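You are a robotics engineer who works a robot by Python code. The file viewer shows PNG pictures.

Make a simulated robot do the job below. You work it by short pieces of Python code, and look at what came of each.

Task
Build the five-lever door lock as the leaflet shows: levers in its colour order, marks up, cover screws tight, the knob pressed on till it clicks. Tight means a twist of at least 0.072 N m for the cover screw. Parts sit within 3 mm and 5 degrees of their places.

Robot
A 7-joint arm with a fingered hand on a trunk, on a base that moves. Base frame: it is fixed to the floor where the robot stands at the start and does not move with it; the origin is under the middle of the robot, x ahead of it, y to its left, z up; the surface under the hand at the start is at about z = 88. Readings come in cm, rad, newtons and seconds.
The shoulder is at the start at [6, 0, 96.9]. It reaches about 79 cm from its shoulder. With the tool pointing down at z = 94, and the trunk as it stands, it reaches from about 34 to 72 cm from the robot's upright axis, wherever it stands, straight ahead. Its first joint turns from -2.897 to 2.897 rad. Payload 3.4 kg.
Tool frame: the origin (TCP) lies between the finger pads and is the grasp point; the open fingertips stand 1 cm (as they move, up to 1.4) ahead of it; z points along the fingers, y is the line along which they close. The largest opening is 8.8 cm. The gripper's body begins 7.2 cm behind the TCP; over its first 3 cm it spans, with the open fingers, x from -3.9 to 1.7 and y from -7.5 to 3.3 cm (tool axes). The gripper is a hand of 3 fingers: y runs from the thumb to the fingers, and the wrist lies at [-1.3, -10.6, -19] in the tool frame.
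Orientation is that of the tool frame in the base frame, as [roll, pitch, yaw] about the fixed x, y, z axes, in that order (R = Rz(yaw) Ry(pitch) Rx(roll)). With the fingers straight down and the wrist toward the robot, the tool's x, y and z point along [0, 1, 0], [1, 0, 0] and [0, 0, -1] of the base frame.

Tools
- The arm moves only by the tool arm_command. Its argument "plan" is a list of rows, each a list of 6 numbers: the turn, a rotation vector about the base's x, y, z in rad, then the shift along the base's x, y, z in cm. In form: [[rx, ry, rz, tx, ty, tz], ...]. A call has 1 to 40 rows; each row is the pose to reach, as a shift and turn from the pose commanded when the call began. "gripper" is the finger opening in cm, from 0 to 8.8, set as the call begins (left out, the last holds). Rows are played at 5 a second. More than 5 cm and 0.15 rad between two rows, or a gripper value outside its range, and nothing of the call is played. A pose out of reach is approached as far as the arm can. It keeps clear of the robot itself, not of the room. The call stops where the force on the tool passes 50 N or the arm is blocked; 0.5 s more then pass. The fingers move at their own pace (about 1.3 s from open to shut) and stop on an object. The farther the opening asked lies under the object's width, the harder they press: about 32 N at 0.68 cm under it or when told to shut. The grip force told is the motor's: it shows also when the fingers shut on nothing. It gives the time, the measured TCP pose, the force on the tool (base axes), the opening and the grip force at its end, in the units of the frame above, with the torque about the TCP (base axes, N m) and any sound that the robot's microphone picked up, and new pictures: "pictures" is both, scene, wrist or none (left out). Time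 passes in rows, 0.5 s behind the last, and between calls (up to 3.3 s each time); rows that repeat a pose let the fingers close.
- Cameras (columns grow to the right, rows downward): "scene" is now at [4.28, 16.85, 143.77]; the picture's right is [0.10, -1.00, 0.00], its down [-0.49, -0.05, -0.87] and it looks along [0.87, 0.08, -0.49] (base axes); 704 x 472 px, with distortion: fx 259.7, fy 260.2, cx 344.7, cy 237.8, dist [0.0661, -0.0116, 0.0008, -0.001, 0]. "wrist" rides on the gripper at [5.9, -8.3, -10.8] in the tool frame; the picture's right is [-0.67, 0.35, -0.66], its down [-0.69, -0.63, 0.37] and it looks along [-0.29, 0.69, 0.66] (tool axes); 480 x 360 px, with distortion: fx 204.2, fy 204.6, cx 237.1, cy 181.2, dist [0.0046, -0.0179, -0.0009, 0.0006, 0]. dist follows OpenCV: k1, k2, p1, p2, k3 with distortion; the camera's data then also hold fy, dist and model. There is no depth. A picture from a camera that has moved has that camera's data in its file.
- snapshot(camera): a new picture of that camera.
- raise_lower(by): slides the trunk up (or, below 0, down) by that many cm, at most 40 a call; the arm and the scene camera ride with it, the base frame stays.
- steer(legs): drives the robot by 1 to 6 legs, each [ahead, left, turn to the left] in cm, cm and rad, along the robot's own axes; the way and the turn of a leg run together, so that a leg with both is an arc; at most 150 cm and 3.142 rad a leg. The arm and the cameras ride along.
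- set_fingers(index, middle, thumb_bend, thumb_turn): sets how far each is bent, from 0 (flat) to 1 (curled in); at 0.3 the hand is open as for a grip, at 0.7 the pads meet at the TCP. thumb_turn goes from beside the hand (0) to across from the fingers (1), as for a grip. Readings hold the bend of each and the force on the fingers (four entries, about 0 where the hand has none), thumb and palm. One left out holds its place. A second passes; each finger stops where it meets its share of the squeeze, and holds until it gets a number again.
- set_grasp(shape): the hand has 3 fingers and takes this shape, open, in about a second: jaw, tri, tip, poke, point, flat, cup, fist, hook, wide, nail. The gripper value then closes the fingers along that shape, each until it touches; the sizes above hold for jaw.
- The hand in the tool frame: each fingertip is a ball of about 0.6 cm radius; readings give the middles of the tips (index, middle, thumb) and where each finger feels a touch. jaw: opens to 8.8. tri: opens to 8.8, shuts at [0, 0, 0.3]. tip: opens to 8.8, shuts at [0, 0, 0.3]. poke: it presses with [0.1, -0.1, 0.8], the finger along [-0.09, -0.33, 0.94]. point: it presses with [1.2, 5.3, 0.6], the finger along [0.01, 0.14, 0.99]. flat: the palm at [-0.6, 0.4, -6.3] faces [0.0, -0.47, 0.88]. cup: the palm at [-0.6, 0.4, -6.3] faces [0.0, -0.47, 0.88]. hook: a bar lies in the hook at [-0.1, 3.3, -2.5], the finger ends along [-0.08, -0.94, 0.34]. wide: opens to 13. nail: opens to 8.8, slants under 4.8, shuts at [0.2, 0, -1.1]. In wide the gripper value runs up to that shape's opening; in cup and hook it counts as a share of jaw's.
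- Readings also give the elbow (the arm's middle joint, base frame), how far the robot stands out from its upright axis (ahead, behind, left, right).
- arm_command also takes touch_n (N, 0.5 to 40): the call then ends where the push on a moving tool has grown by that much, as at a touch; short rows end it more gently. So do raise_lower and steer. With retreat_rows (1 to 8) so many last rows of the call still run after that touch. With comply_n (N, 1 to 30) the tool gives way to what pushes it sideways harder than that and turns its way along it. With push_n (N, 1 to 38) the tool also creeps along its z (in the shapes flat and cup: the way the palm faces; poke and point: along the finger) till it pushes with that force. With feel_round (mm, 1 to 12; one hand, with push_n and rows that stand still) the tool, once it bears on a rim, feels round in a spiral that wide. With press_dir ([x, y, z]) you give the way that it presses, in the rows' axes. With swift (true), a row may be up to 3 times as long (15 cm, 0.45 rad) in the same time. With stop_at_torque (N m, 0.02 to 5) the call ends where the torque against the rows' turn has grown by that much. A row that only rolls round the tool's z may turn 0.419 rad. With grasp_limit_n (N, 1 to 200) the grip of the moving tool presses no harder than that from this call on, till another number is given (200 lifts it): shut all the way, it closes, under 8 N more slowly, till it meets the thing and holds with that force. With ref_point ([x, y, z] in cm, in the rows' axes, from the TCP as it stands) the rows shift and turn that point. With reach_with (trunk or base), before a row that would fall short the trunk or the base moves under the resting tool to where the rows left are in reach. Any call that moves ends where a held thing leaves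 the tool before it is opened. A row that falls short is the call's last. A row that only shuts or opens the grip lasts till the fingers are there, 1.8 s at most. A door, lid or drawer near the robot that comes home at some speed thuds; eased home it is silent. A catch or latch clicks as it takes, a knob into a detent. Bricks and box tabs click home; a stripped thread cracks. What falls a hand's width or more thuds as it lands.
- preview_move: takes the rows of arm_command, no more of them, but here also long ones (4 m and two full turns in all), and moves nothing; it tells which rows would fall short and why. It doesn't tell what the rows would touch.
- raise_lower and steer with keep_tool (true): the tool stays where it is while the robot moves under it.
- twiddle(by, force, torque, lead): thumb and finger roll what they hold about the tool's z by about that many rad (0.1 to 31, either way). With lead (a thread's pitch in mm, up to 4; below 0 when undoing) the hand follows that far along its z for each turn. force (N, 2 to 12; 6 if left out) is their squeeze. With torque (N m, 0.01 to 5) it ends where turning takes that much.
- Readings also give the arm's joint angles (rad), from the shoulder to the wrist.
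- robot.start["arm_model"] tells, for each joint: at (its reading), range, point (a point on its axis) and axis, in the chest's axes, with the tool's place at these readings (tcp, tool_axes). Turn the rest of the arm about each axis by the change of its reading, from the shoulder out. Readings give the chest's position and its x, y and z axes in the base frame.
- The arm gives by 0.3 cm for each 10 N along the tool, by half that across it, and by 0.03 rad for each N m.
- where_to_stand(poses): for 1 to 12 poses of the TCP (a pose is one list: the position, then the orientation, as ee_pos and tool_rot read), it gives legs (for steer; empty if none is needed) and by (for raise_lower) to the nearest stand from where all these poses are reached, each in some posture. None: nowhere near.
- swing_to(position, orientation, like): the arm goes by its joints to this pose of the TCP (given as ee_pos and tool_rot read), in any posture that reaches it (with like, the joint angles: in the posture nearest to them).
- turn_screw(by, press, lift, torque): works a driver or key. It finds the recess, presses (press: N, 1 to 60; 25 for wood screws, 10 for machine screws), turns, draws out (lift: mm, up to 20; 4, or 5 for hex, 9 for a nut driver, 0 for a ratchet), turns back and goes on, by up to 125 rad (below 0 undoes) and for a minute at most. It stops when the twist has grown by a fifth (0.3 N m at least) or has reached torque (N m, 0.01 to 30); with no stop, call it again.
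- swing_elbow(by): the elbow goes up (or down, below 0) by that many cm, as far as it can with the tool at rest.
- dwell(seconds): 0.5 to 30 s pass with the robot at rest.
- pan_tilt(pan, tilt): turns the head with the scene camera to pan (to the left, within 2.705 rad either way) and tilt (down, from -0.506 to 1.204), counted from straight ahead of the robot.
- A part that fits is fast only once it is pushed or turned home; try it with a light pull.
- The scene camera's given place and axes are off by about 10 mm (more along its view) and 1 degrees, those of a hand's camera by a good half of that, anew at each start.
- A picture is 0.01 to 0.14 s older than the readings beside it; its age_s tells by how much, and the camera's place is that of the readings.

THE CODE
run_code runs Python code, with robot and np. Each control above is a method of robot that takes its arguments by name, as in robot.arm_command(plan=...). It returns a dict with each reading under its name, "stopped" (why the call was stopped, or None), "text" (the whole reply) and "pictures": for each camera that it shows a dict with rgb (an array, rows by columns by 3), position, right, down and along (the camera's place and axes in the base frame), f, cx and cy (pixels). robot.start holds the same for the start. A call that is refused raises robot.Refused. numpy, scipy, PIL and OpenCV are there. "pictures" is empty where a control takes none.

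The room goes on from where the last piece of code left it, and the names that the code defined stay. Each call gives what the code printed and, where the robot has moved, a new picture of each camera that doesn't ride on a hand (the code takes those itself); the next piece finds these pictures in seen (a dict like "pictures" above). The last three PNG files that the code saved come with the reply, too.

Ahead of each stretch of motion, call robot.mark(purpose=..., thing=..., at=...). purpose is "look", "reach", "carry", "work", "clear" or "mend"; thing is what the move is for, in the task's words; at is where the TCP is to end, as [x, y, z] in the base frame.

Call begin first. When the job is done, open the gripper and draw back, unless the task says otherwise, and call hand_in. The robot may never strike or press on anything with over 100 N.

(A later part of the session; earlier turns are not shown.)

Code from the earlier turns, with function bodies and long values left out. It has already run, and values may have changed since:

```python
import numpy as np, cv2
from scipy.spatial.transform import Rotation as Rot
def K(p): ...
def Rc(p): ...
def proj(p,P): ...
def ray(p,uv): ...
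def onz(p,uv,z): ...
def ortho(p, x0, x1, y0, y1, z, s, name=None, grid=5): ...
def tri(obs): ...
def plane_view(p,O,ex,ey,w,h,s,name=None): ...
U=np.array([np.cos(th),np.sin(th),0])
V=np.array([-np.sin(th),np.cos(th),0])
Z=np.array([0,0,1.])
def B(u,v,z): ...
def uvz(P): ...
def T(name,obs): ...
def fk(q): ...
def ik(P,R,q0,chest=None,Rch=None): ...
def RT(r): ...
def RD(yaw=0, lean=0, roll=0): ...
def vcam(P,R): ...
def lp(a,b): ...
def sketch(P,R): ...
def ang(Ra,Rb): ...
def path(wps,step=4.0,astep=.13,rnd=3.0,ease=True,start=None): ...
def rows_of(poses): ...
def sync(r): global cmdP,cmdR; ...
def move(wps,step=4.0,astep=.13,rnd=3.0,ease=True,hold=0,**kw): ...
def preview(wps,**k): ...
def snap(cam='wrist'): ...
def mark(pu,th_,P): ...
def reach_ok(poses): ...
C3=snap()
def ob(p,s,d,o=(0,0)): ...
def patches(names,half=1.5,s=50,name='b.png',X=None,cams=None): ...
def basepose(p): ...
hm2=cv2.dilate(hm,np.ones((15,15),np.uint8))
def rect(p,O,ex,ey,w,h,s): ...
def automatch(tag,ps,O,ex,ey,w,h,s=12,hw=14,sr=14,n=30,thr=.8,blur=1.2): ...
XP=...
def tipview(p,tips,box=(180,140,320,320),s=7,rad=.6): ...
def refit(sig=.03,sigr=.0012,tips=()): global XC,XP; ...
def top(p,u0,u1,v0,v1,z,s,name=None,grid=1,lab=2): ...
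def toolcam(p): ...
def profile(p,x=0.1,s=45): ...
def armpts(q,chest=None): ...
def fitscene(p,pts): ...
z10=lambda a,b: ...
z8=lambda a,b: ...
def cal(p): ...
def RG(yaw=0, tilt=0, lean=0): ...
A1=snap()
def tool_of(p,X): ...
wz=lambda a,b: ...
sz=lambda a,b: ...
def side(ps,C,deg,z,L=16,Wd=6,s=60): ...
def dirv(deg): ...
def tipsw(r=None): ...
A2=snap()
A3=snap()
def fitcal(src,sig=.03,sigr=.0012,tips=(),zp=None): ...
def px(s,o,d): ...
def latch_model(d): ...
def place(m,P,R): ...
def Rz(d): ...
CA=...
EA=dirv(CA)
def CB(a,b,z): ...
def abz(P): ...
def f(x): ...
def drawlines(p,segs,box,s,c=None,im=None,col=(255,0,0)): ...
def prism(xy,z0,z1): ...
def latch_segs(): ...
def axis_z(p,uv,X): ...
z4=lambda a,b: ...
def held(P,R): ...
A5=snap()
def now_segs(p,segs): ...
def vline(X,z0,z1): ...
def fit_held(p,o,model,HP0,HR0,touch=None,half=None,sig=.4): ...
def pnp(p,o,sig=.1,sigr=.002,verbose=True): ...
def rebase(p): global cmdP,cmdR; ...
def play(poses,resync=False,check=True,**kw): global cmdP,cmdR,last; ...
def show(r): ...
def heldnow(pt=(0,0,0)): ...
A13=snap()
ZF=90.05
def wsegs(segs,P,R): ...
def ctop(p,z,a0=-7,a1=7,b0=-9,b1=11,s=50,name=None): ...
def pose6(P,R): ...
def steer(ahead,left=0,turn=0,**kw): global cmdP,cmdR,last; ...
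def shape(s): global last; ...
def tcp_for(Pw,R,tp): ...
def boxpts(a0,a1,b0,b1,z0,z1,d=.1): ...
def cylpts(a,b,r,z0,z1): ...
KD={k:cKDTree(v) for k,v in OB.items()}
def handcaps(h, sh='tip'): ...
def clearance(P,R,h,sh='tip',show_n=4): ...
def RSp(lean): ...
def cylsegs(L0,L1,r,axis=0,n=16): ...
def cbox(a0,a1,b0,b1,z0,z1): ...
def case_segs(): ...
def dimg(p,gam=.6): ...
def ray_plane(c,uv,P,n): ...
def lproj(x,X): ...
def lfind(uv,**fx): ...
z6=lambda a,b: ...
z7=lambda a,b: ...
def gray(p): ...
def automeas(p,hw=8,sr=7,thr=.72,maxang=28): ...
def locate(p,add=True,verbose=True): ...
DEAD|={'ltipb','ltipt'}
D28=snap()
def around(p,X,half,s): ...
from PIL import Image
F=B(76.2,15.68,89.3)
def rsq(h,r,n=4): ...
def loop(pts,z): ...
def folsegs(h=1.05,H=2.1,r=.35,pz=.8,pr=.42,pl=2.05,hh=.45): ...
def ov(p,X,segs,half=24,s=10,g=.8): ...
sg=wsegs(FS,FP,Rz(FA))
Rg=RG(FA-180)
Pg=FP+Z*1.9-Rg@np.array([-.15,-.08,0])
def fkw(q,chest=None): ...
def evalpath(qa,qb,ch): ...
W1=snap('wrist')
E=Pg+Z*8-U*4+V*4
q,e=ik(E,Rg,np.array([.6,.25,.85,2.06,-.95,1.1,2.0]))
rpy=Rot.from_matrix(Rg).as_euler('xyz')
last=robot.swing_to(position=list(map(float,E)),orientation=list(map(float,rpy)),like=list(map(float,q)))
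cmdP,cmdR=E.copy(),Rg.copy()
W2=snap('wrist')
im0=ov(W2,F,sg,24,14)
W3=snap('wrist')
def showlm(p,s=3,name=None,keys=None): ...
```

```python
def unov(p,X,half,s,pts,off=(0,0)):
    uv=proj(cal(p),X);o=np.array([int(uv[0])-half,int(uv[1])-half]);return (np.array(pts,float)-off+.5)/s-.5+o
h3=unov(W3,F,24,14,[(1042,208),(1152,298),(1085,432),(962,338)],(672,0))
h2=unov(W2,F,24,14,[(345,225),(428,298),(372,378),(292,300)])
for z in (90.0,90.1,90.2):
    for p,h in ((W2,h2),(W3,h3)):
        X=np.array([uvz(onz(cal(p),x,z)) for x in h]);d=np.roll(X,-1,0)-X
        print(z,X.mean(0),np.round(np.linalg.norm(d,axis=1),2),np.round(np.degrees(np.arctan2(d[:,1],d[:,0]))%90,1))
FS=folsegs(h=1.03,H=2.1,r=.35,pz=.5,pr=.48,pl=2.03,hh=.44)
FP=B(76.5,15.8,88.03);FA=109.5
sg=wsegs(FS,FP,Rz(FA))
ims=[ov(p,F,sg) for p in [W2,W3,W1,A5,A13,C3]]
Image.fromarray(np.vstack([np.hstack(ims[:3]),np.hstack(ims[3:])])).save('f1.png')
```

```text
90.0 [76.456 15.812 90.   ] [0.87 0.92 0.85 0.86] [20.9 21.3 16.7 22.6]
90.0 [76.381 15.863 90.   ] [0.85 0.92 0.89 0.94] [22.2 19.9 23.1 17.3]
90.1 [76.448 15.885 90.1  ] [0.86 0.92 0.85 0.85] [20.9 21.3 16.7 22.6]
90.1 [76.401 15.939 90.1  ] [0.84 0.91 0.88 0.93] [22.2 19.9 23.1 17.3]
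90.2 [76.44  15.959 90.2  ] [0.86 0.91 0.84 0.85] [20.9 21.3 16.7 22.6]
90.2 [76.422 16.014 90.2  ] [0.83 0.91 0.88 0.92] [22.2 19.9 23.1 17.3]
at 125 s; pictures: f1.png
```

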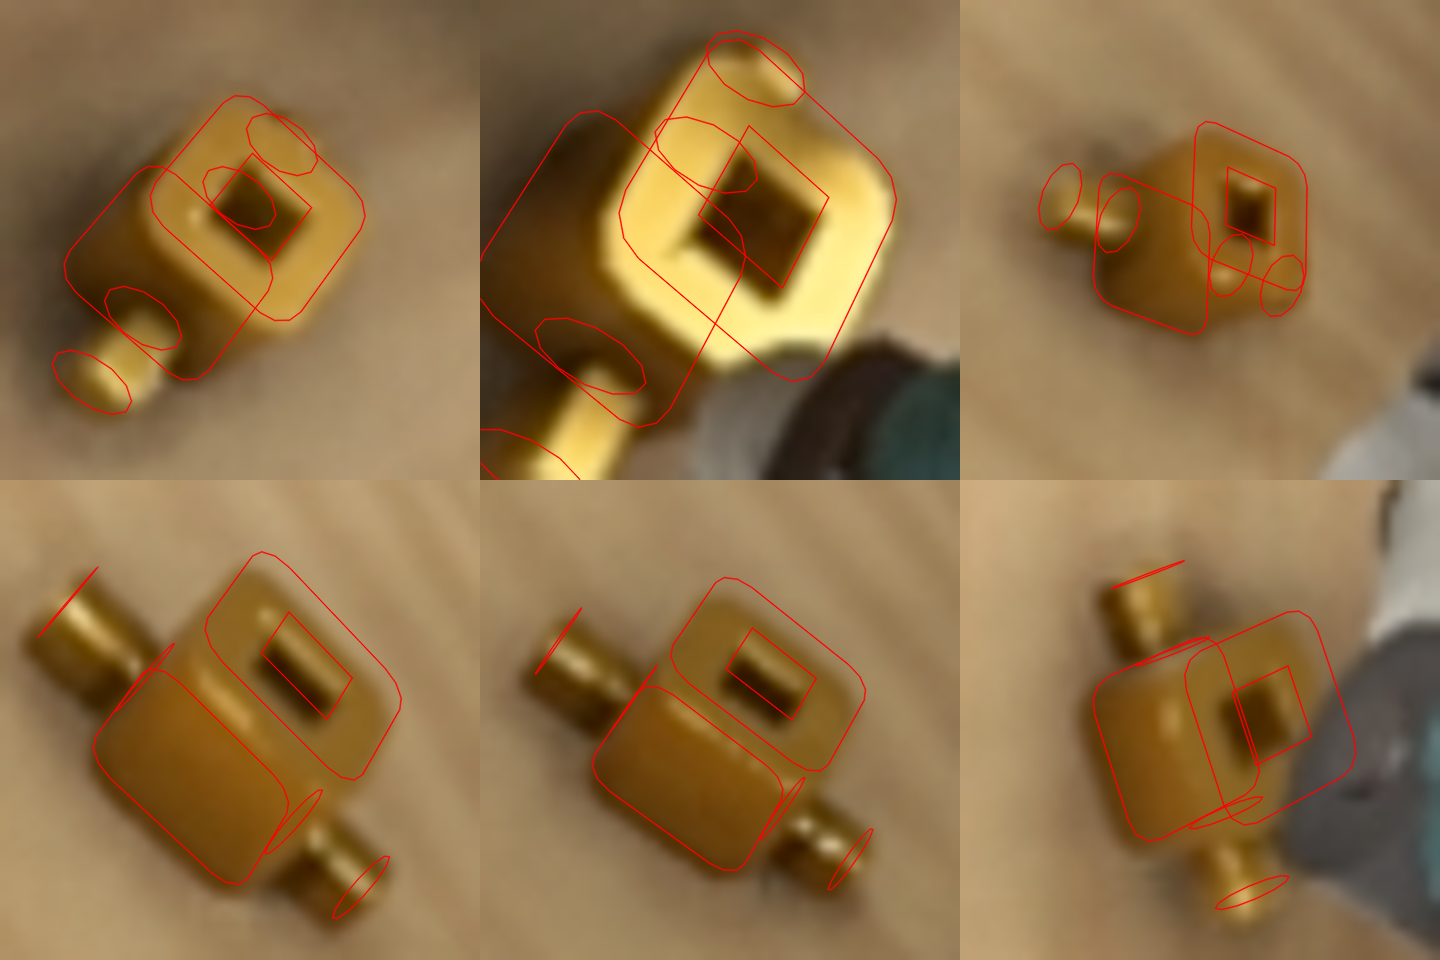

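```python
FS=folsegs(h=1.02,H=2.02,r=.35,pz=.5,pr=.48,pl=2.02,hh=.44)
FP=B(76.41,15.85,88.03);FA=110.2
Rg=RG(FA-180);Pg=FP+Z*1.92-Rg@np.array([-.2,-.05,0])
mark('reach','follower',Pg)
play([(Pg+Z*1.2,Rg),(Pg+Z*.35,Rg),(Pg,Rg)])
play([(Pg,Rg)],gripper=0.6,grasp_limit_n=12)
print(last['fingertips'],last['touch'])
W4=snap('wrist');W4['fix']=(cmdP.copy(),cmdR.copy())
sg=wsegs(FS,FP,Rz(FA))
Image.fromarray(ov(W4,F,sg,45,10)).save('f1.png')
```

```text
t 125.9 uvz [76.482 15.84  90.02 ] rot [ -0.1   0.  -69.9] F [ 0.4  0.2 -0.1] M [-0.01 -0.03  0.01] w 3.18 g 0.1 ff [0.0, 0.0, 0.1, 0.0, 0.1, 0.0]
   ee-cmd [-0.133 -0.033  0.07 ]
t 126.9 uvz [76.492 15.838 90.02 ] rot [ -0.1   0.  -69.9] F [ 0.5 -0.4  0.5] M [ 0.06 -0.02 -0.01] w 2.03 g 11.4 ff [6.5, 3.0, 0.0, 0.1, 9.7, 0.1]
   > mean force: [0.18, -0.37, 0.56]
   > touch: [[0.48, 1.09, 0.3], [-0.94, 1.07, 0.3], [0.0, -1.14, 0.24]]
   ee-cmd [-0.123 -0.034  0.07 ]
[[0.46, 1.43, 0.31], [-0.82, 1.49, 0.34], [-0.06, -1.47, 0.22]] [[0.48, 1.09, 0.3], [-0.94, 1.07, 0.3], [0.0, -1.14, 0.24]]
at 127 s; pictures: scene, f1.png
```

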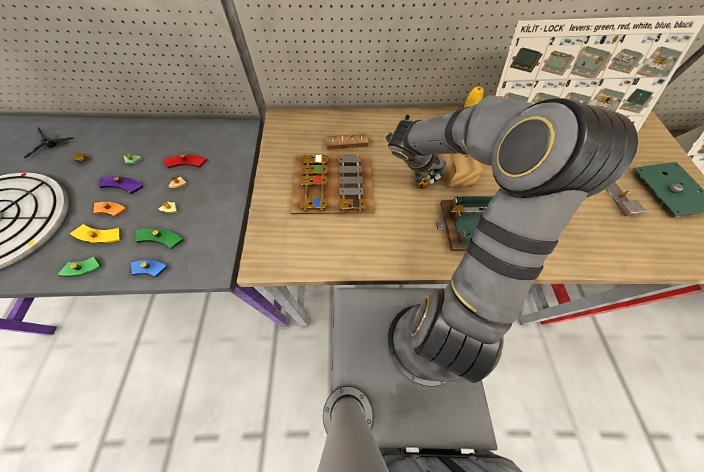

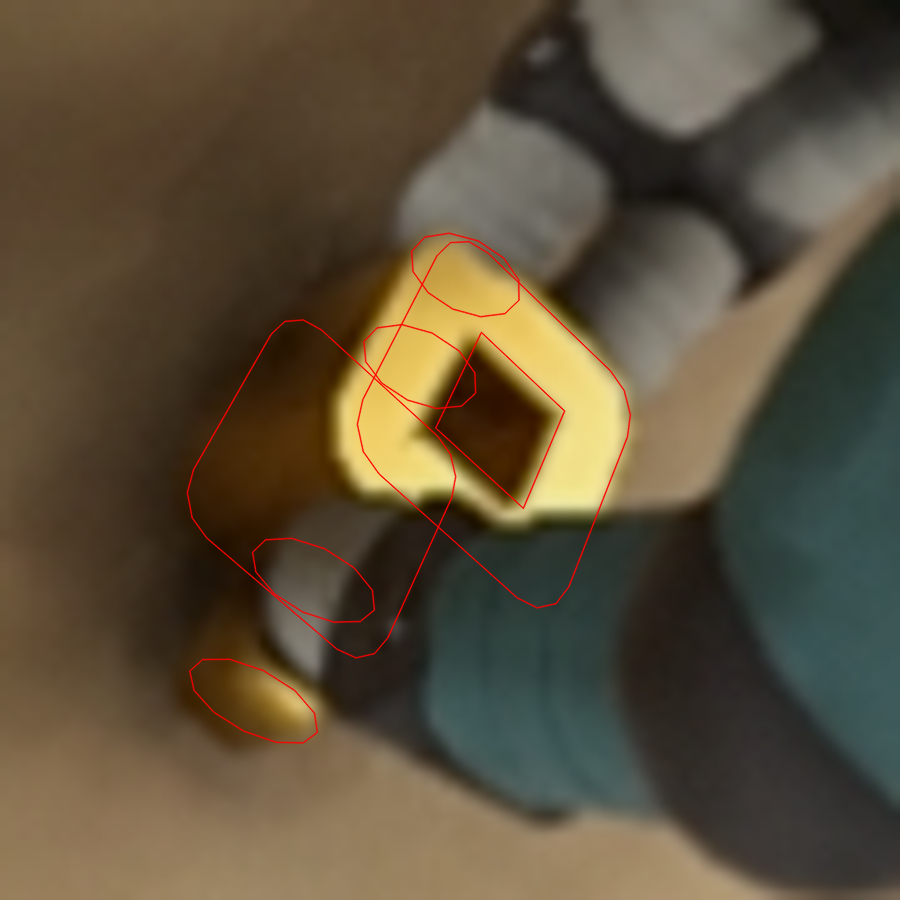

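```python
DEAD.add('fol')
HR=Rg.T@Rz(FA);HP=np.array([-.15,-.03,1.93])
PT=CB(-.38,-4.78,94.6)
Pp,Rp=held(PT+Z*.6,Rz(CA+180))
print(uvz(Pp),ang(Rp,RG(CA)))
mark('carry','follower',held(CB(-.38,-4.78,ZF),Rz(CA+180))[0])
move([(Pg+Z*5-U*1,Rg),(B(68,10,99),RG(-35)),(Pp+Z*.8,Rp),(Pp,Rp)])
W5=snap('wrist');locate(W5,add=False)
showlm(W5,3,'l1.png')
print(last['fingertips'],last['touch'],last['joint angles'])
```

```text
[62.745 -2.918 97.13 ] 1.0245158792830943e-16
t 130.1 uvz [62.604 -2.976 97.03 ] rot [ 0.1 -0.1  0.6] F [ 0.9 -1.1 -0.6] M [ 0.02  0.03 -0.01] w 1.95 g 12.3 ff [7.0, 3.2, 0.1, 0.0, 10.4, 0.0]
   > touch: [[0.54, 1.04, 0.32], [-0.87, 1.12, 0.28], [-0.05, -1.14, 0.17]]
   ee-cmd [-0.141 -0.058 -0.1  ]
located 14 / 15 rms 0.76 vs cmd [ 0.068 -0.006 -0.097] vs ee [0.209 0.052 0.003] rot [ 0.07  0.   -0.36] ['bBL', 'pinP', 'stFLt', 'stFLb', 'stFRb', 'leafBL', 'pinB', 'tabL', 'bdBL', 'wMa', 'wMb', 'wFd', 'wBa', 'wBb']
[[0.46, 1.43, 0.31], [-0.82, 1.49, 0.34], [-0.06, -1.47, 0.22]] [[0.54, 1.04, 0.32], [-0.87, 1.12, 0.28], [-0.05, -1.14, 0.17]] [0.288, 0.12, -0.7, 2.155, 0.974, 0.752, -1.67]
at 130 s; pictures: scene, l1.png
```

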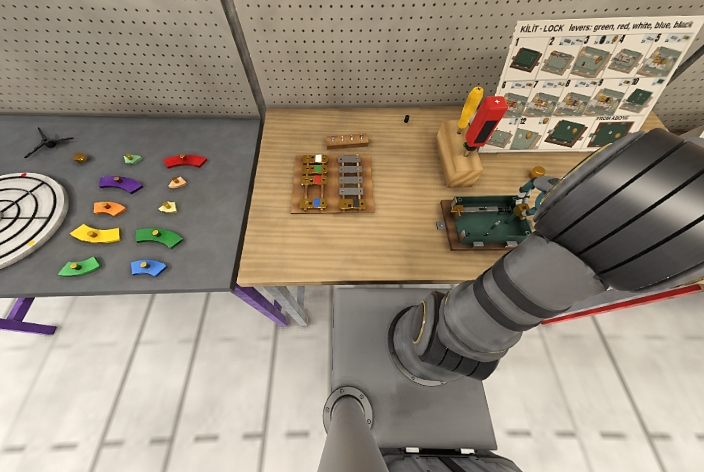

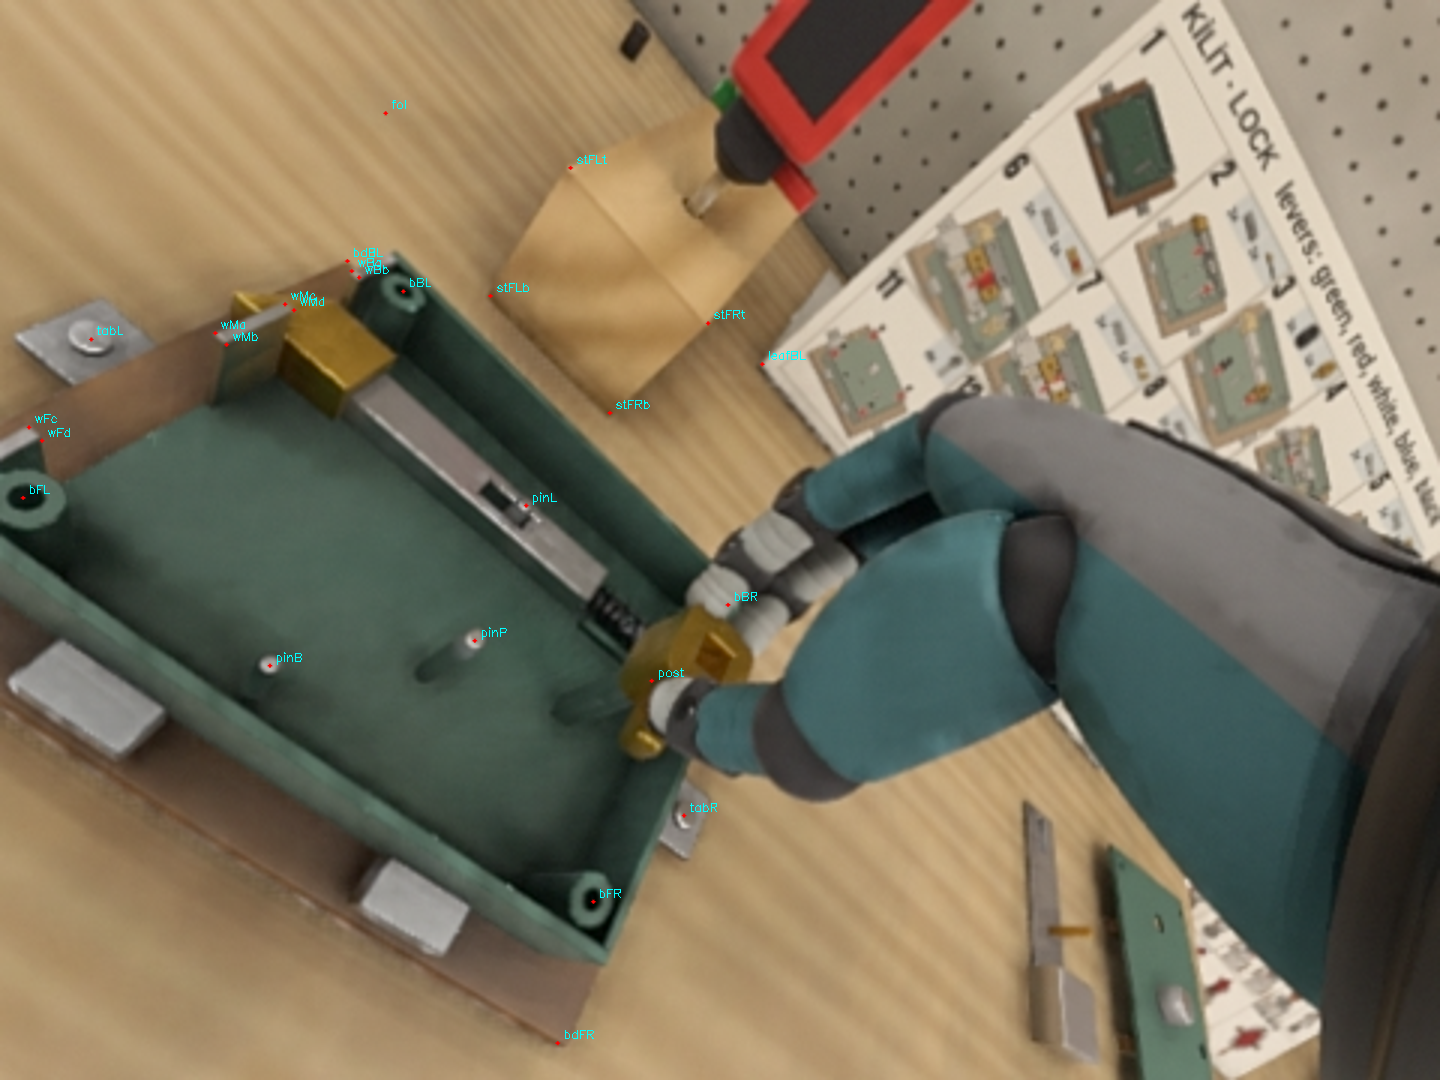

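```python
FS=folsegs(h=1.08,H=2.02,r=.4,pz=.5,pr=.48,pl=2.06,hh=.44)
Pf,Rf=W5['fix'];sg=wsegs(FS,Pf+Rf@HP,Rf@HR)
pg=cbox(-.78,.02,-5.18,-4.38,ZF,94.6)
im=ov(W5,Pf+Rf@HP,sg,40,11)
uv=proj(cal(W5),Pf+Rf@HP);box=(int(uv[0])-40,int(uv[1])-40,int(uv[0])+40,int(uv[1])+40)
im=drawlines(W5,pg,box,11,im=im,col=(0,255,255))
Image.fromarray(im).save('f1.png')
ctop(W5,91.17,0,7,-8,11,60,'f2.png');
print(abz(Pf+Rf@HP))
```

```text
[-0.313 -4.785 95.103]
at 130 s; pictures: f1.png, f2.png
```

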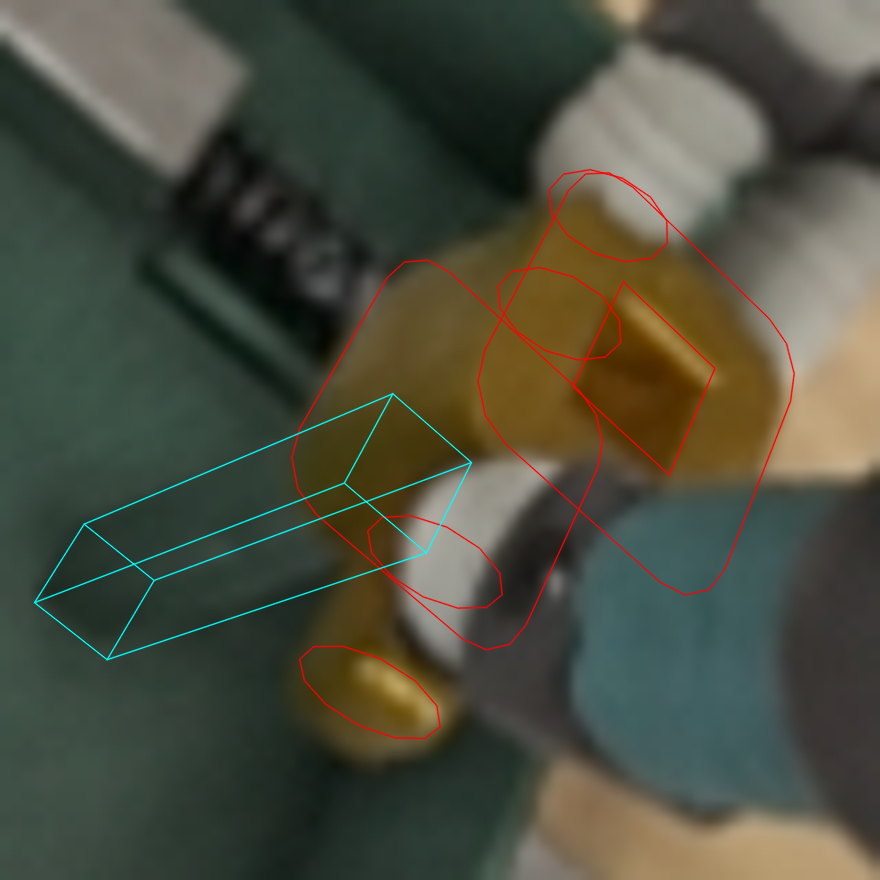

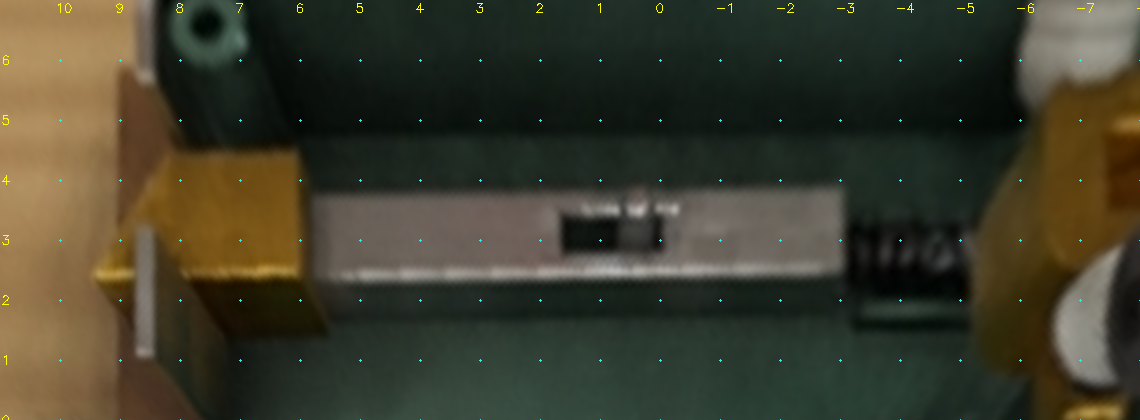

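```python
P0=cmdP-EA*.02
zs=[.3,.6,.9,1.3,2.0,2.8,3.6,4.3,4.8,5.05]
mark('carry','follower',P0-Z*5.05)
r=play([(P0-Z*d,Rp) for d in zs],touch_n=4)
print(r['stopped'],abz(cmdP+cmdR@HP))
W6=snap('wrist');locate(W6,add=False)
Pf,Rf=W6['fix'];sg=wsegs(FS,Pf+Rf@HP,Rf@HR)
Image.fromarray(ov(W6,Pf+Rf@HP,sg,50,9)).save('f1.png');print(abz(Pf+Rf@HP))
```

```text
t 132.9 uvz [62.793 -2.999 92.14 ] rot [-0.1 -0.2  1.1] F [ 1.4 -0.5 -0.5] M [-0.02 -0.03  0.03] w 1.96 g 12.0 ff [7.4, 4.0, 0.0, 0.0, 9.6, 0.0]
   > touch: [[0.52, 1.14, 0.34], [-0.89, 1.04, 0.26], [-0.08, -1.09, 0.13]]
   ee-cmd [ 0.068 -0.081  0.06 ]
None [-0.4  -4.78 90.15]
located 8 / 8 rms 0.83 vs cmd [ 0.117 -0.038  0.173] vs ee [0.049 0.043 0.113] rot [ 0.   -0.2   0.15] ['bBL', 'bFR', 'pinP', 'leafBL', 'pinB', 'tabL', 'wMb', 'wBb']
[-0.276 -4.82  90.323]
at 133 s; pictures: scene, f1.png
```

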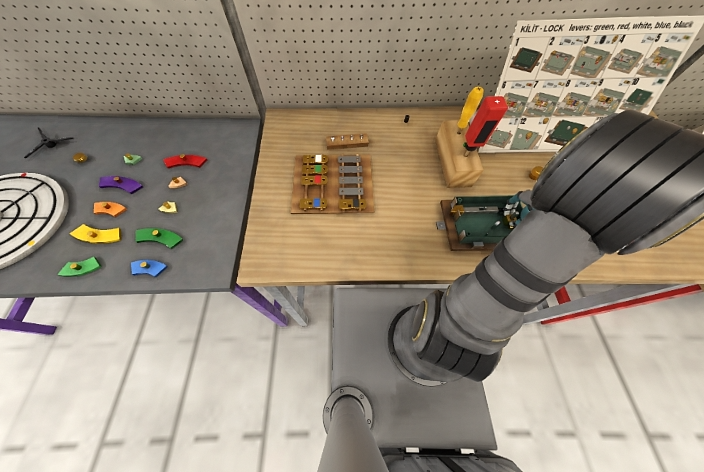

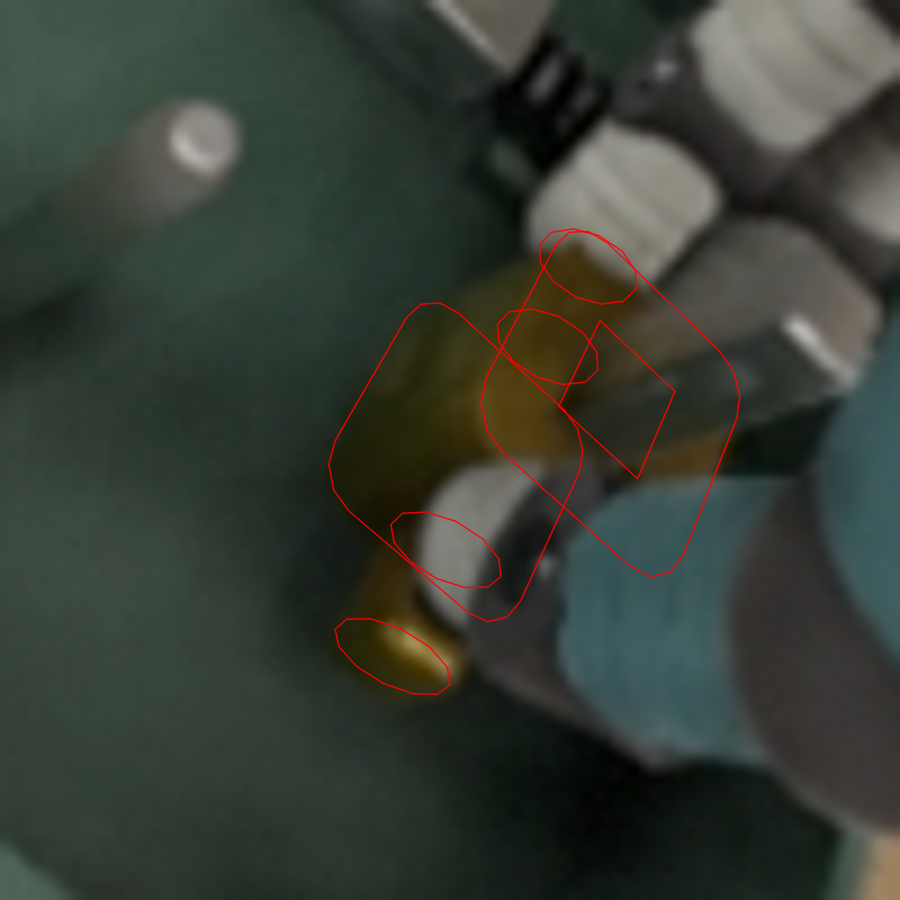

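```python
P0=cmdP.copy()
mark('carry','follower',P0-Z*.2)
r=play([(P0-Z*d,Rp) for d in (.12,.24,.36,.48)],touch_n=3)
print(r['stopped'],abz(cmdP+cmdR@HP))
BU=B(102,17.8,89)
ims=[]
for n in [n for n in globals() if isinstance(globals()[n],dict) and 'rgb' in globals()[n] and 'id' in globals()[n] and globals()[n]['cam']=='wrist' and n not in('p','wr')]:
    p=globals()[n];c=cal(p);uv=proj(c,BU);d=np.linalg.norm(c['position']-BU)
    if 8<uv[0]<472 and 8<uv[1]<352 and (BU-c['position'])@c['along']>0 and not hm2[int(uv[1]),int(uv[0])]:
        print(n,np.round(uv),round(d,1),np.round(uvz(c['position'])),'fix' in p)
```

```text
t 134.5 uvz [62.74 -3.01 91.74] rot [ 0.1 -0.1  1.1] F [-0.  -0.6  0.9] M [-0.02 -0.01 -0.01] w 1.96 g 12.5 ff [6.7, 3.5, 0.0, 0.0, 10.9, 0.0]
   > touch: [[0.51, 1.17, 0.28], [-0.86, 1.19, 0.33], [-0.03, -1.03, 0.19]]
   > stopped in row 4: the force on the tool changed by as much as was asked
   ee-cmd [ 0.015 -0.092  0.   ]
stopped in row 4: the force on the tool changed by as much as was asked; the commanded pose now lies on the row's line, as far along as the tool got [-0.4  -4.78 89.81]
W1 [247.  83.] 48.2 [ 59.  27. 109.] True
C2 [274. 110.] 55.9 [ 53.   2. 111.] True
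A1 [253. 343.] 30.7 [ 78.  20. 108.] True
A2 [273. 336.] 19.9 [ 86.  18. 100.] True
A3 [287. 338.] 18.9 [86. 18. 99.] True
A4 [242.  63.] 48.3 [ 58.  13. 108.] True
A5 [252.  56.] 47.8 [ 57.  11. 104.] True
A6 [256.  52.] 47.6 [ 57.  11. 103.] True
A7 [250.  45.] 47.3 [ 57.  12. 103.] False
A8 [259.  48.] 47.2 [ 57.  12. 102.] False
A9 [258.  48.] 47.1 [ 57.  11. 102.] True
A10 [259.  48.] 47.2 [ 57.  12. 102.] False
A11 [254.  54.] 47.6 [ 57.  10. 103.] False
A12 [254.  53.] 47.3 [ 57.  10. 103.] False
A13 [241.  69.] 49.0 [ 57.  10. 107.] True
D1 [275.  10.] 58.5 [ 46.  29. 101.] False
D9 [233.  37.] 46.6 [56. 15. 98.] False
D10 [235.  41.] 46.5 [56. 16. 98.] False
D11 [234.  41.] 46.4 [57. 16. 98.] True
D12 [234.  43.] 46.5 [57. 16. 99.] False
D28 [269.  58.] 45.3 [58. 21. 99.] True
D29 [268.  54.] 45.3 [58. 20. 99.] True
W5 [211.  14.] 53.1 [ 55.   3. 107.] True
at 135 s; pictures: scene
```

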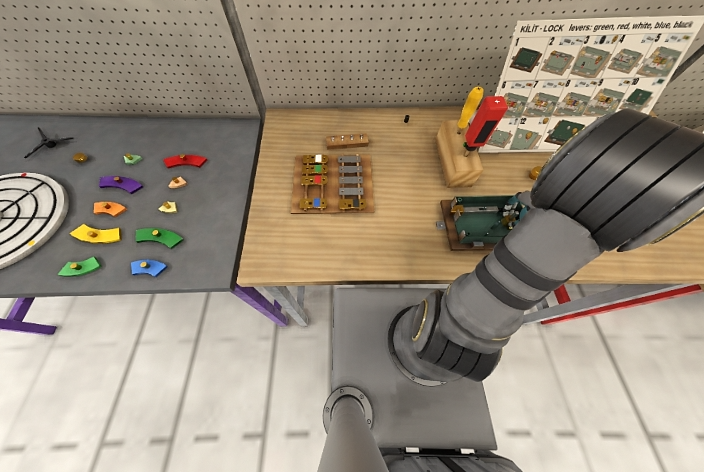

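```python
def tube(r=.55,H=2.,ri=.25,n=16):
    c=[(r*np.cos(t),r*np.sin(t)) for t in np.linspace(0,2*np.pi,n,endpoint=False)]
    ci=[(ri*np.cos(t),ri*np.sin(t)) for t in np.linspace(0,2*np.pi,n,endpoint=False)]
    return loop(c,0)+loop(c,H)+loop(ci,H)
BP=B(102,17.8,88.03)
sg=wsegs(tube(),BP,np.eye(3))
ims=[ov(p,BU,sg,20,12,.6) for p in [A1,A2,A3,W1,W5,D28]]
Image.fromarray(np.vstack([np.hstack(ims[:3]),np.hstack(ims[3:])])).save('f1.png')
```

```text
at 135 s; pictures: f1.png
```

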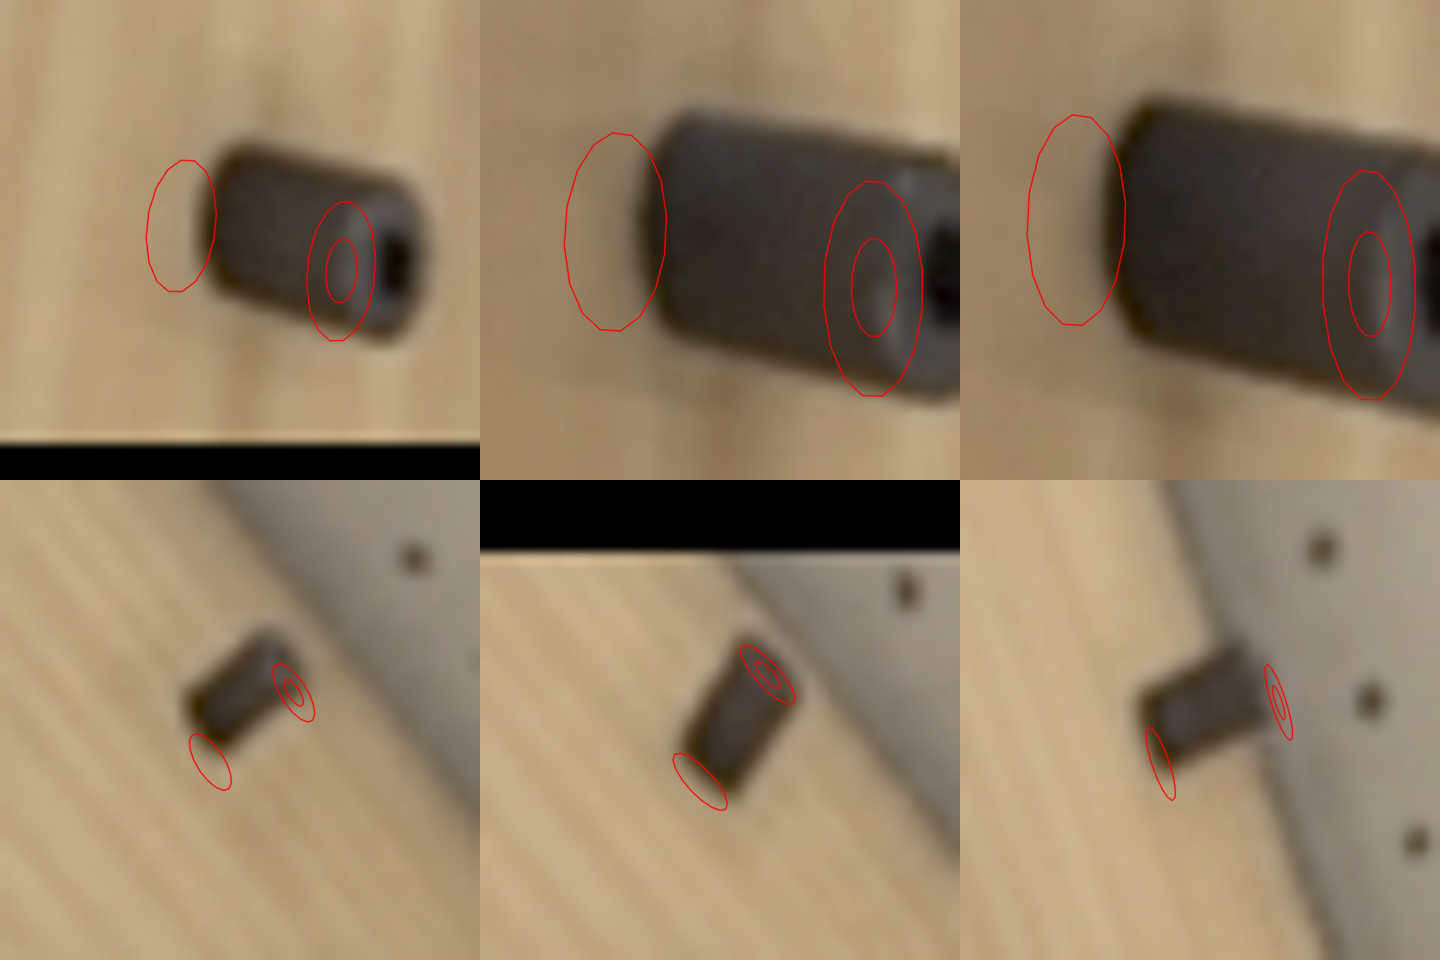

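```python
BP=B(102.9,17.95,88.03)
sg=wsegs(tube(.62,1.95),BP,np.eye(3))
ims=[ov(p,BP+Z,sg,20,12,.6) for p in [A1,A2,A3,W1,W5,D28]]
Image.fromarray(np.vstack([np.hstack(ims[:3]),np.hstack(ims[3:])])).save('f1.png')
sh_=np.array(last['chest position'])+U*6
for yaw,tilt,lean in [(0,-8,4),(-20,-8,4),(-20,-8,6),(-25,-10,6),(-15,-8,8),(0,-8,8)]:
    R=RG(yaw,tilt,lean);P=BP+Z*1.35-R@np.array([.08,-.03,.26])
    w=P+R@np.array([-1.3,-10.6,-19])
    t=robot.preview_move(plan=rows_of([(cmdP+Z*6,cmdR),(B(72,16,100),R),(P+Z*4-U*2,R),(P,R)]))['text']
    print(yaw,tilt,lean,round(np.linalg.norm(w-sh_),1),t[:150])
    for y2 in (84,88,92):
        R2=RG(y2,tilt,lean);P2=CB(-4.57,1.98,ZF+1.35)-R2@np.array([.08,-.03,.26]);print('   ',y2,clearance(P2,R2,1.35))
print(list(KD))
```

```text
0 -8 4 58.0 would fall short: row 4 (row 4: the arm is stretched; short by 1.0 cm and 0.0 rad; no clear posture reaches the last pose from here; it does with the 
    84 [(0.2, 'thumb', 'front'), (0.49, 'index', 'pinB'), (0.51, 'index', 'front'), (0.62, 'thumb', 'pinB')]
    88 [(0.37, 'thumb', 'front'), (0.38, 'index', 'front'), (0.48, 'index', 'pinB'), (0.62, 'thumb', 'pinB')]
    92 [(0.25, 'index', 'front'), (0.48, 'index', 'pinB'), (0.52, 'thumb', 'front'), (0.63, 'thumb', 'pinB')]
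-20 -8 4 56.9 every row is in reach
fingertips at the last pose, as now bent (base frame): [[99.8, 35.7, 89.5], [99.6, 34.3, 89.3], [96.7, 35.7, 89.3]]
    84 [(0.2, 'thumb', 'front'), (0.49, 'index', 'pinB'), (0.51, 'index', 'front'), (0.62, 'thumb', 'pinB')]
    88 [(0.37, 'thumb', 'front'), (0.38, 'index', 'front'), (0.48, 'index', 'pinB'), (0.62, 'thumb', 'pinB')]
    92 [(0.25, 'index', 'front'), (0.48, 'index', 'pinB'), (0.52, 'thumb', 'front'), (0.63, 'thumb', 'pinB')]
-20 -8 6 56.3 every row is in reach
fingertips at the last pose, as now bent (base frame): [[99.8, 35.7, 89.5], [99.6, 34.3, 89.3], [96.7, 35.7, 89.3]]
    84 [(0.18, 'thumb', 'front'), (0.48, 'index', 'pinB'), (0.51, 'index', 'front'), (0.62, 'thumb', 'pinB')]
    88 [(0.37, 'thumb', 'front'), (0.38, 'index', 'front'), (0.48, 'index', 'pinB'), (0.62, 'thumb', 'pinB')]
    92 [(0.25, 'index', 'front'), (0.48, 'index', 'pinB'), (0.52, 'thumb', 'front'), (0.62, 'thumb', 'pinB')]
-25 -10 6 56.1 every row is in reach
fingertips at the last pose, as now bent (base frame): [[99.8, 35.6, 89.6], [99.5, 34.2, 89.3], [96.8, 35.9, 89.2]]
    84 [(0.24, 'thumb', 'front'), (0.48, 'index', 'pinB'), (0.55, 'index', 'front'), (0.62, 'thumb', 'pinB')]
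    88 [(0.42, 'index', 'front'), (0.42, 'thumb', 'front'), (0.48, 'index', 'pinB'), (0.62, 'thumb', 'pinB')]
    92 [(0.3, 'index', 'front'), (0.48, 'index', 'pinB'), (0.53, 'thumb', 'front'), (0.62, 'thumb', 'pinB')]
-15 -8 8 55.8 every row is in reach
fingertips at the last pose, as now bent (base frame): [[99.8, 35.8, 89.6], [99.7, 34.5, 89.4], [96.8, 35.6, 89.2]]
    84 [(0.16, 'thumb', 'front'), (0.48, 'index', 'pinB'), (0.5, 'index', 'front'), (0.61, 'thumb', 'pinB')]
    88 [(0.35, 'thumb', 'front'), (0.38, 'index', 'front'), (0.48, 'index', 'pinB'), (0.61, 'thumb', 'pinB')]
    92 [(0.26, 'index', 'front'), (0.47, 'index', 'pinB'), (0.52, 'thumb', 'front'), (0.62, 'thumb', 'pinB')]
0 -8 8 56.8 every row is in reach
fingertips at the last pose, as now bent (base frame): [[99.6, 36.2, 89.6], [99.9, 34.9, 89.4], [96.8, 35.2, 89.2]]
    84 [(0.16, 'thumb', 'front'), (0.48, 'index', 'pinB'), (0.5, 'index', 'front'), (0.61, 'thumb', 'pinB')]
    88 [(0.35, 'thumb', 'front'), (0.38, 'index', 'front'), (0.48, 'index', 'pinB'), (0.61, 'thumb', 'pinB')]
    92 [(0.26, 'index', 'front'), (0.47, 'index', 'pinB'), (0.52, 'thumb', 'front'), (0.62, 'thumb', 'pinB')]
['back', 'front', 'right', 'left', 'post', 'boss', 'pinP', 'pinB', 'pinL', 'latch', 'rib']
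at 135 s; pictures: scene, f1.png
```

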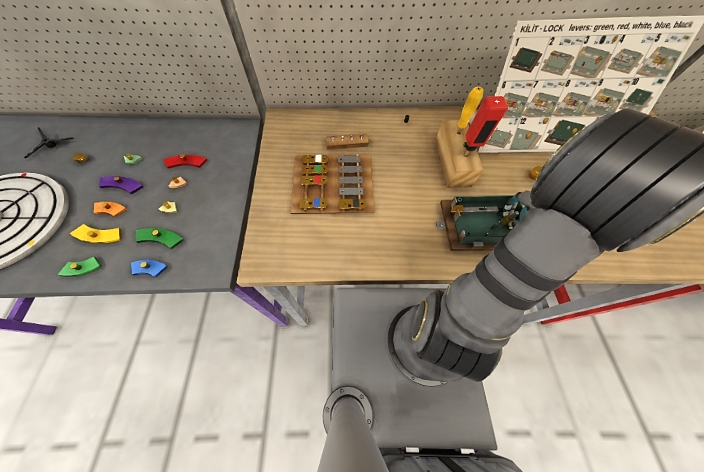

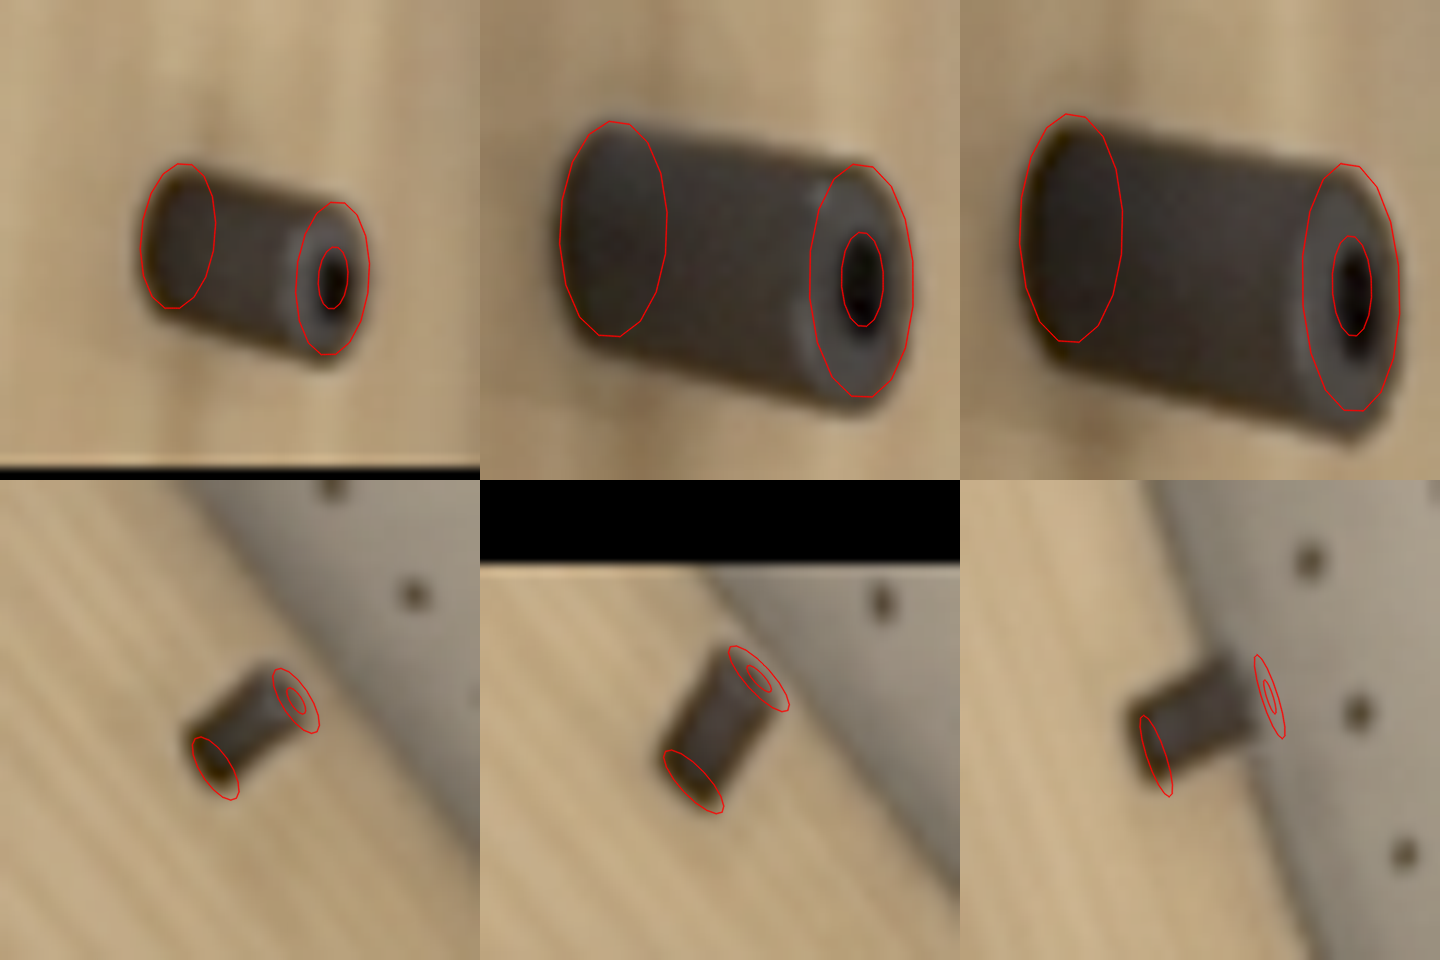

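```python
BP=B(102.9,17.92,88.03)
Rg=RG(-20,-8,5);Pg=BP+Z*1.3-Rg@np.array([.08,-.03,.26])
P0=cmdP.copy()
mark('clear','follower',P0+Z*5)
play([(P0+Z*.2,cmdR)],gripper=2.9)
play([(P0+Z*d,cmdR) for d in (.8,2.2,4.2)])
W7=snap('wrist')
mark('reach','bush',Pg)
E=Pg+Z*3.8-U*2.5+V*.5
move([(P0+Z*7+V*4,cmdR),(B(72,17,100),Rg),(E-U*6+Z*2,Rg),(E,Rg)],step=4.8,rnd=6)
shape('tip')
W8=snap('wrist');W8['fix']=W8['cmd']
sg=wsegs(tube(.62,1.92),BP,np.eye(3))
locate(W7,add=False)
fs=wsegs(FS,CB(-.38,-4.78,ZF),Rz(CA))
Image.fromarray(np.hstack([ov(W8,BP+Z,sg,30,11,.7),ov(W7,CB(-.38,-4.78,ZF+1),fs,30,11,.6)])).save('f1.png')
print(last['joint angles'])
```

```text
t 135.3 uvz [62.951 -2.966 91.95 ] rot [ 0.1 -0.1  1.1] F [-0.   1.  -0.7] M [ 0.03 -0.01  0.02] w 2.32 g 0.1 ff [0.1, 0.1, 0.0, 0.0, 0.1, 0.0]
   ee-cmd [ 0.226 -0.048  0.01 ]
t 137.0 uvz [62.644 -2.922 95.8  ] rot [-0.1 -0.1  1.1] F [-0.6  0.   0.2] M [0.02 0.02 0.  ] w 2.92 g 0.1 ff [0.0, 0.0, 0.0, 0.0, 0.0, 0.0]
   ee-cmd [-0.081 -0.004 -0.14 ]
t 140.6 uvz [100.558  18.256  93.44 ] rot [  7.2  -6.3 -19.5] F [-0.5 -1.  -0.7] M [ 0.    0.   -0.01] w 2.92 g 0.0 ff [0.0, 0.1, 0.0, 0.1, 0.0, 0.0]
   ee-cmd [ 0.189 -0.053  0.062]
located 13 / 14 rms 0.90 vs cmd [-0.     0.027 -0.134] vs ee [0.081 0.032 0.006] rot [ 0.01 -0.02  0.18] ['bBL', 'pinP', 'stFLt', 'stFRb', 'leafBL', 'pinB', 'tabL', 'wMa', 'wMb', 'wMc', 'wMd', 'wBa', 'wBb']
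[0.171, 1.002, 0.223, 0.934, -0.483, 0.506, 0.606]
at 141 s; pictures: scene, f1.png
```

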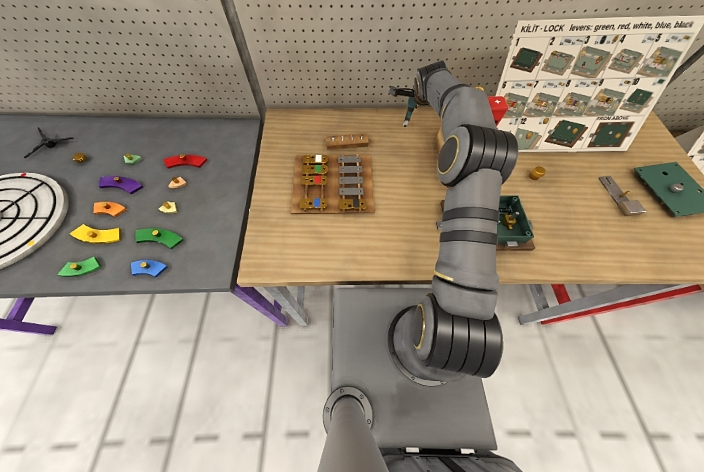

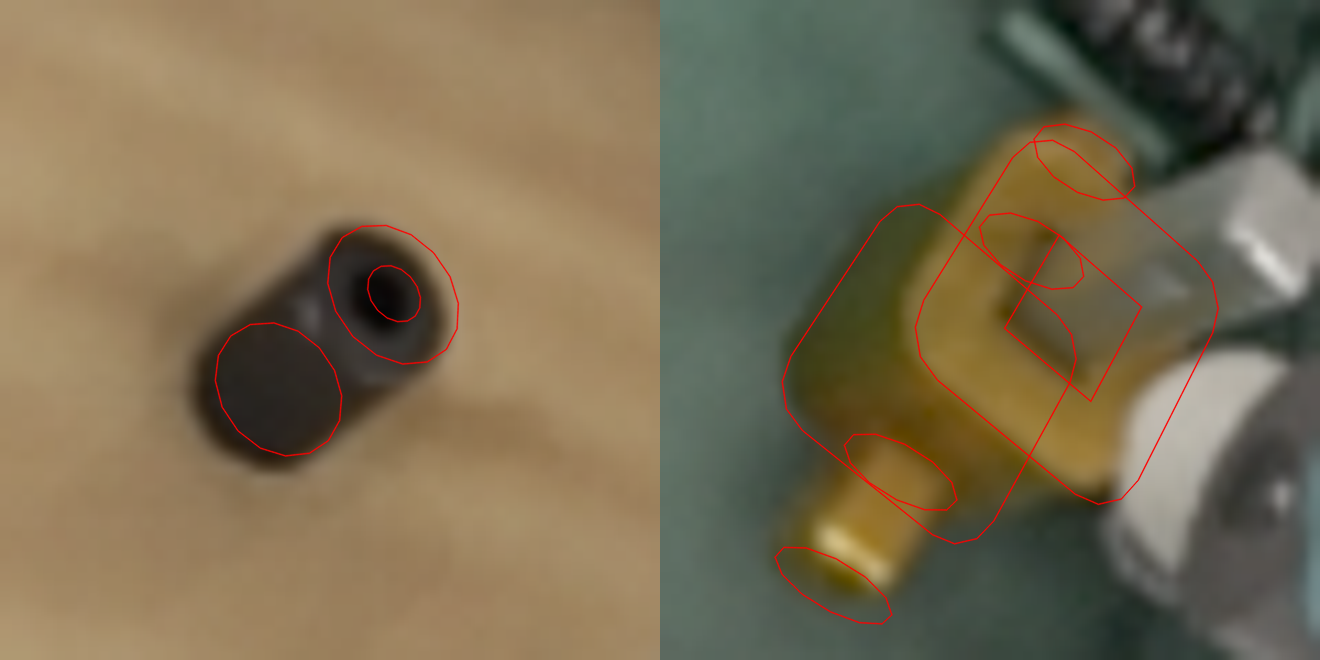

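```python
h=unov(W8,BP+Z,30,11,[(384,299),(266,398)])
print(uvz(onz(cal(W8),h[0],89.95)),uvz(onz(cal(W8),h[1],88.03)))
BP=(onz(cal(W8),h[0],89.95)+onz(cal(W8),h[1],88.03))/2;BP[2]=88.03
Pg=BP+Z*1.3-Rg@np.array([.08,-.03,.26])
mark('reach','bush',Pg)
play([(Pg+Z*3.6-U*1.8+V*.3,Rg),(Pg+Z*3.1-U*1,Rg),(Pg+Z*2.5-U*.35,Rg),(Pg+Z*1.9,Rg),(Pg+Z*1.5,Rg)],gripper=2.4)
W9=snap('wrist');W9['fix']=W9['cmd']
TB=tube(.66,1.95)
Image.fromarray(ov(W9,BP+Z,wsegs(TB,BP,np.eye(3)),35,11,.7)).save('f1.png');print(last['fingertips'])
```

```text
[102.812  18.004  89.95 ] [102.763  18.031  88.03 ]
t 143.1 uvz [102.779  17.895  91.   ] rot [  7.1  -6.3 -19.5] F [ 0.6 -0.4  0. ] M [0.02 0.03 0.01] w 2.58 g 0.5 ff [0.0, 0.1, 0.0, 0.1, 0.1, 0.1]
   ee-cmd [ 0.023 -0.012 -0.078]
[[-0.04, 1.82, 0.33], [-0.72, -0.27, -4.0], [-0.01, -2.1, 0.34]]
at 143 s; pictures: scene, f1.png
```

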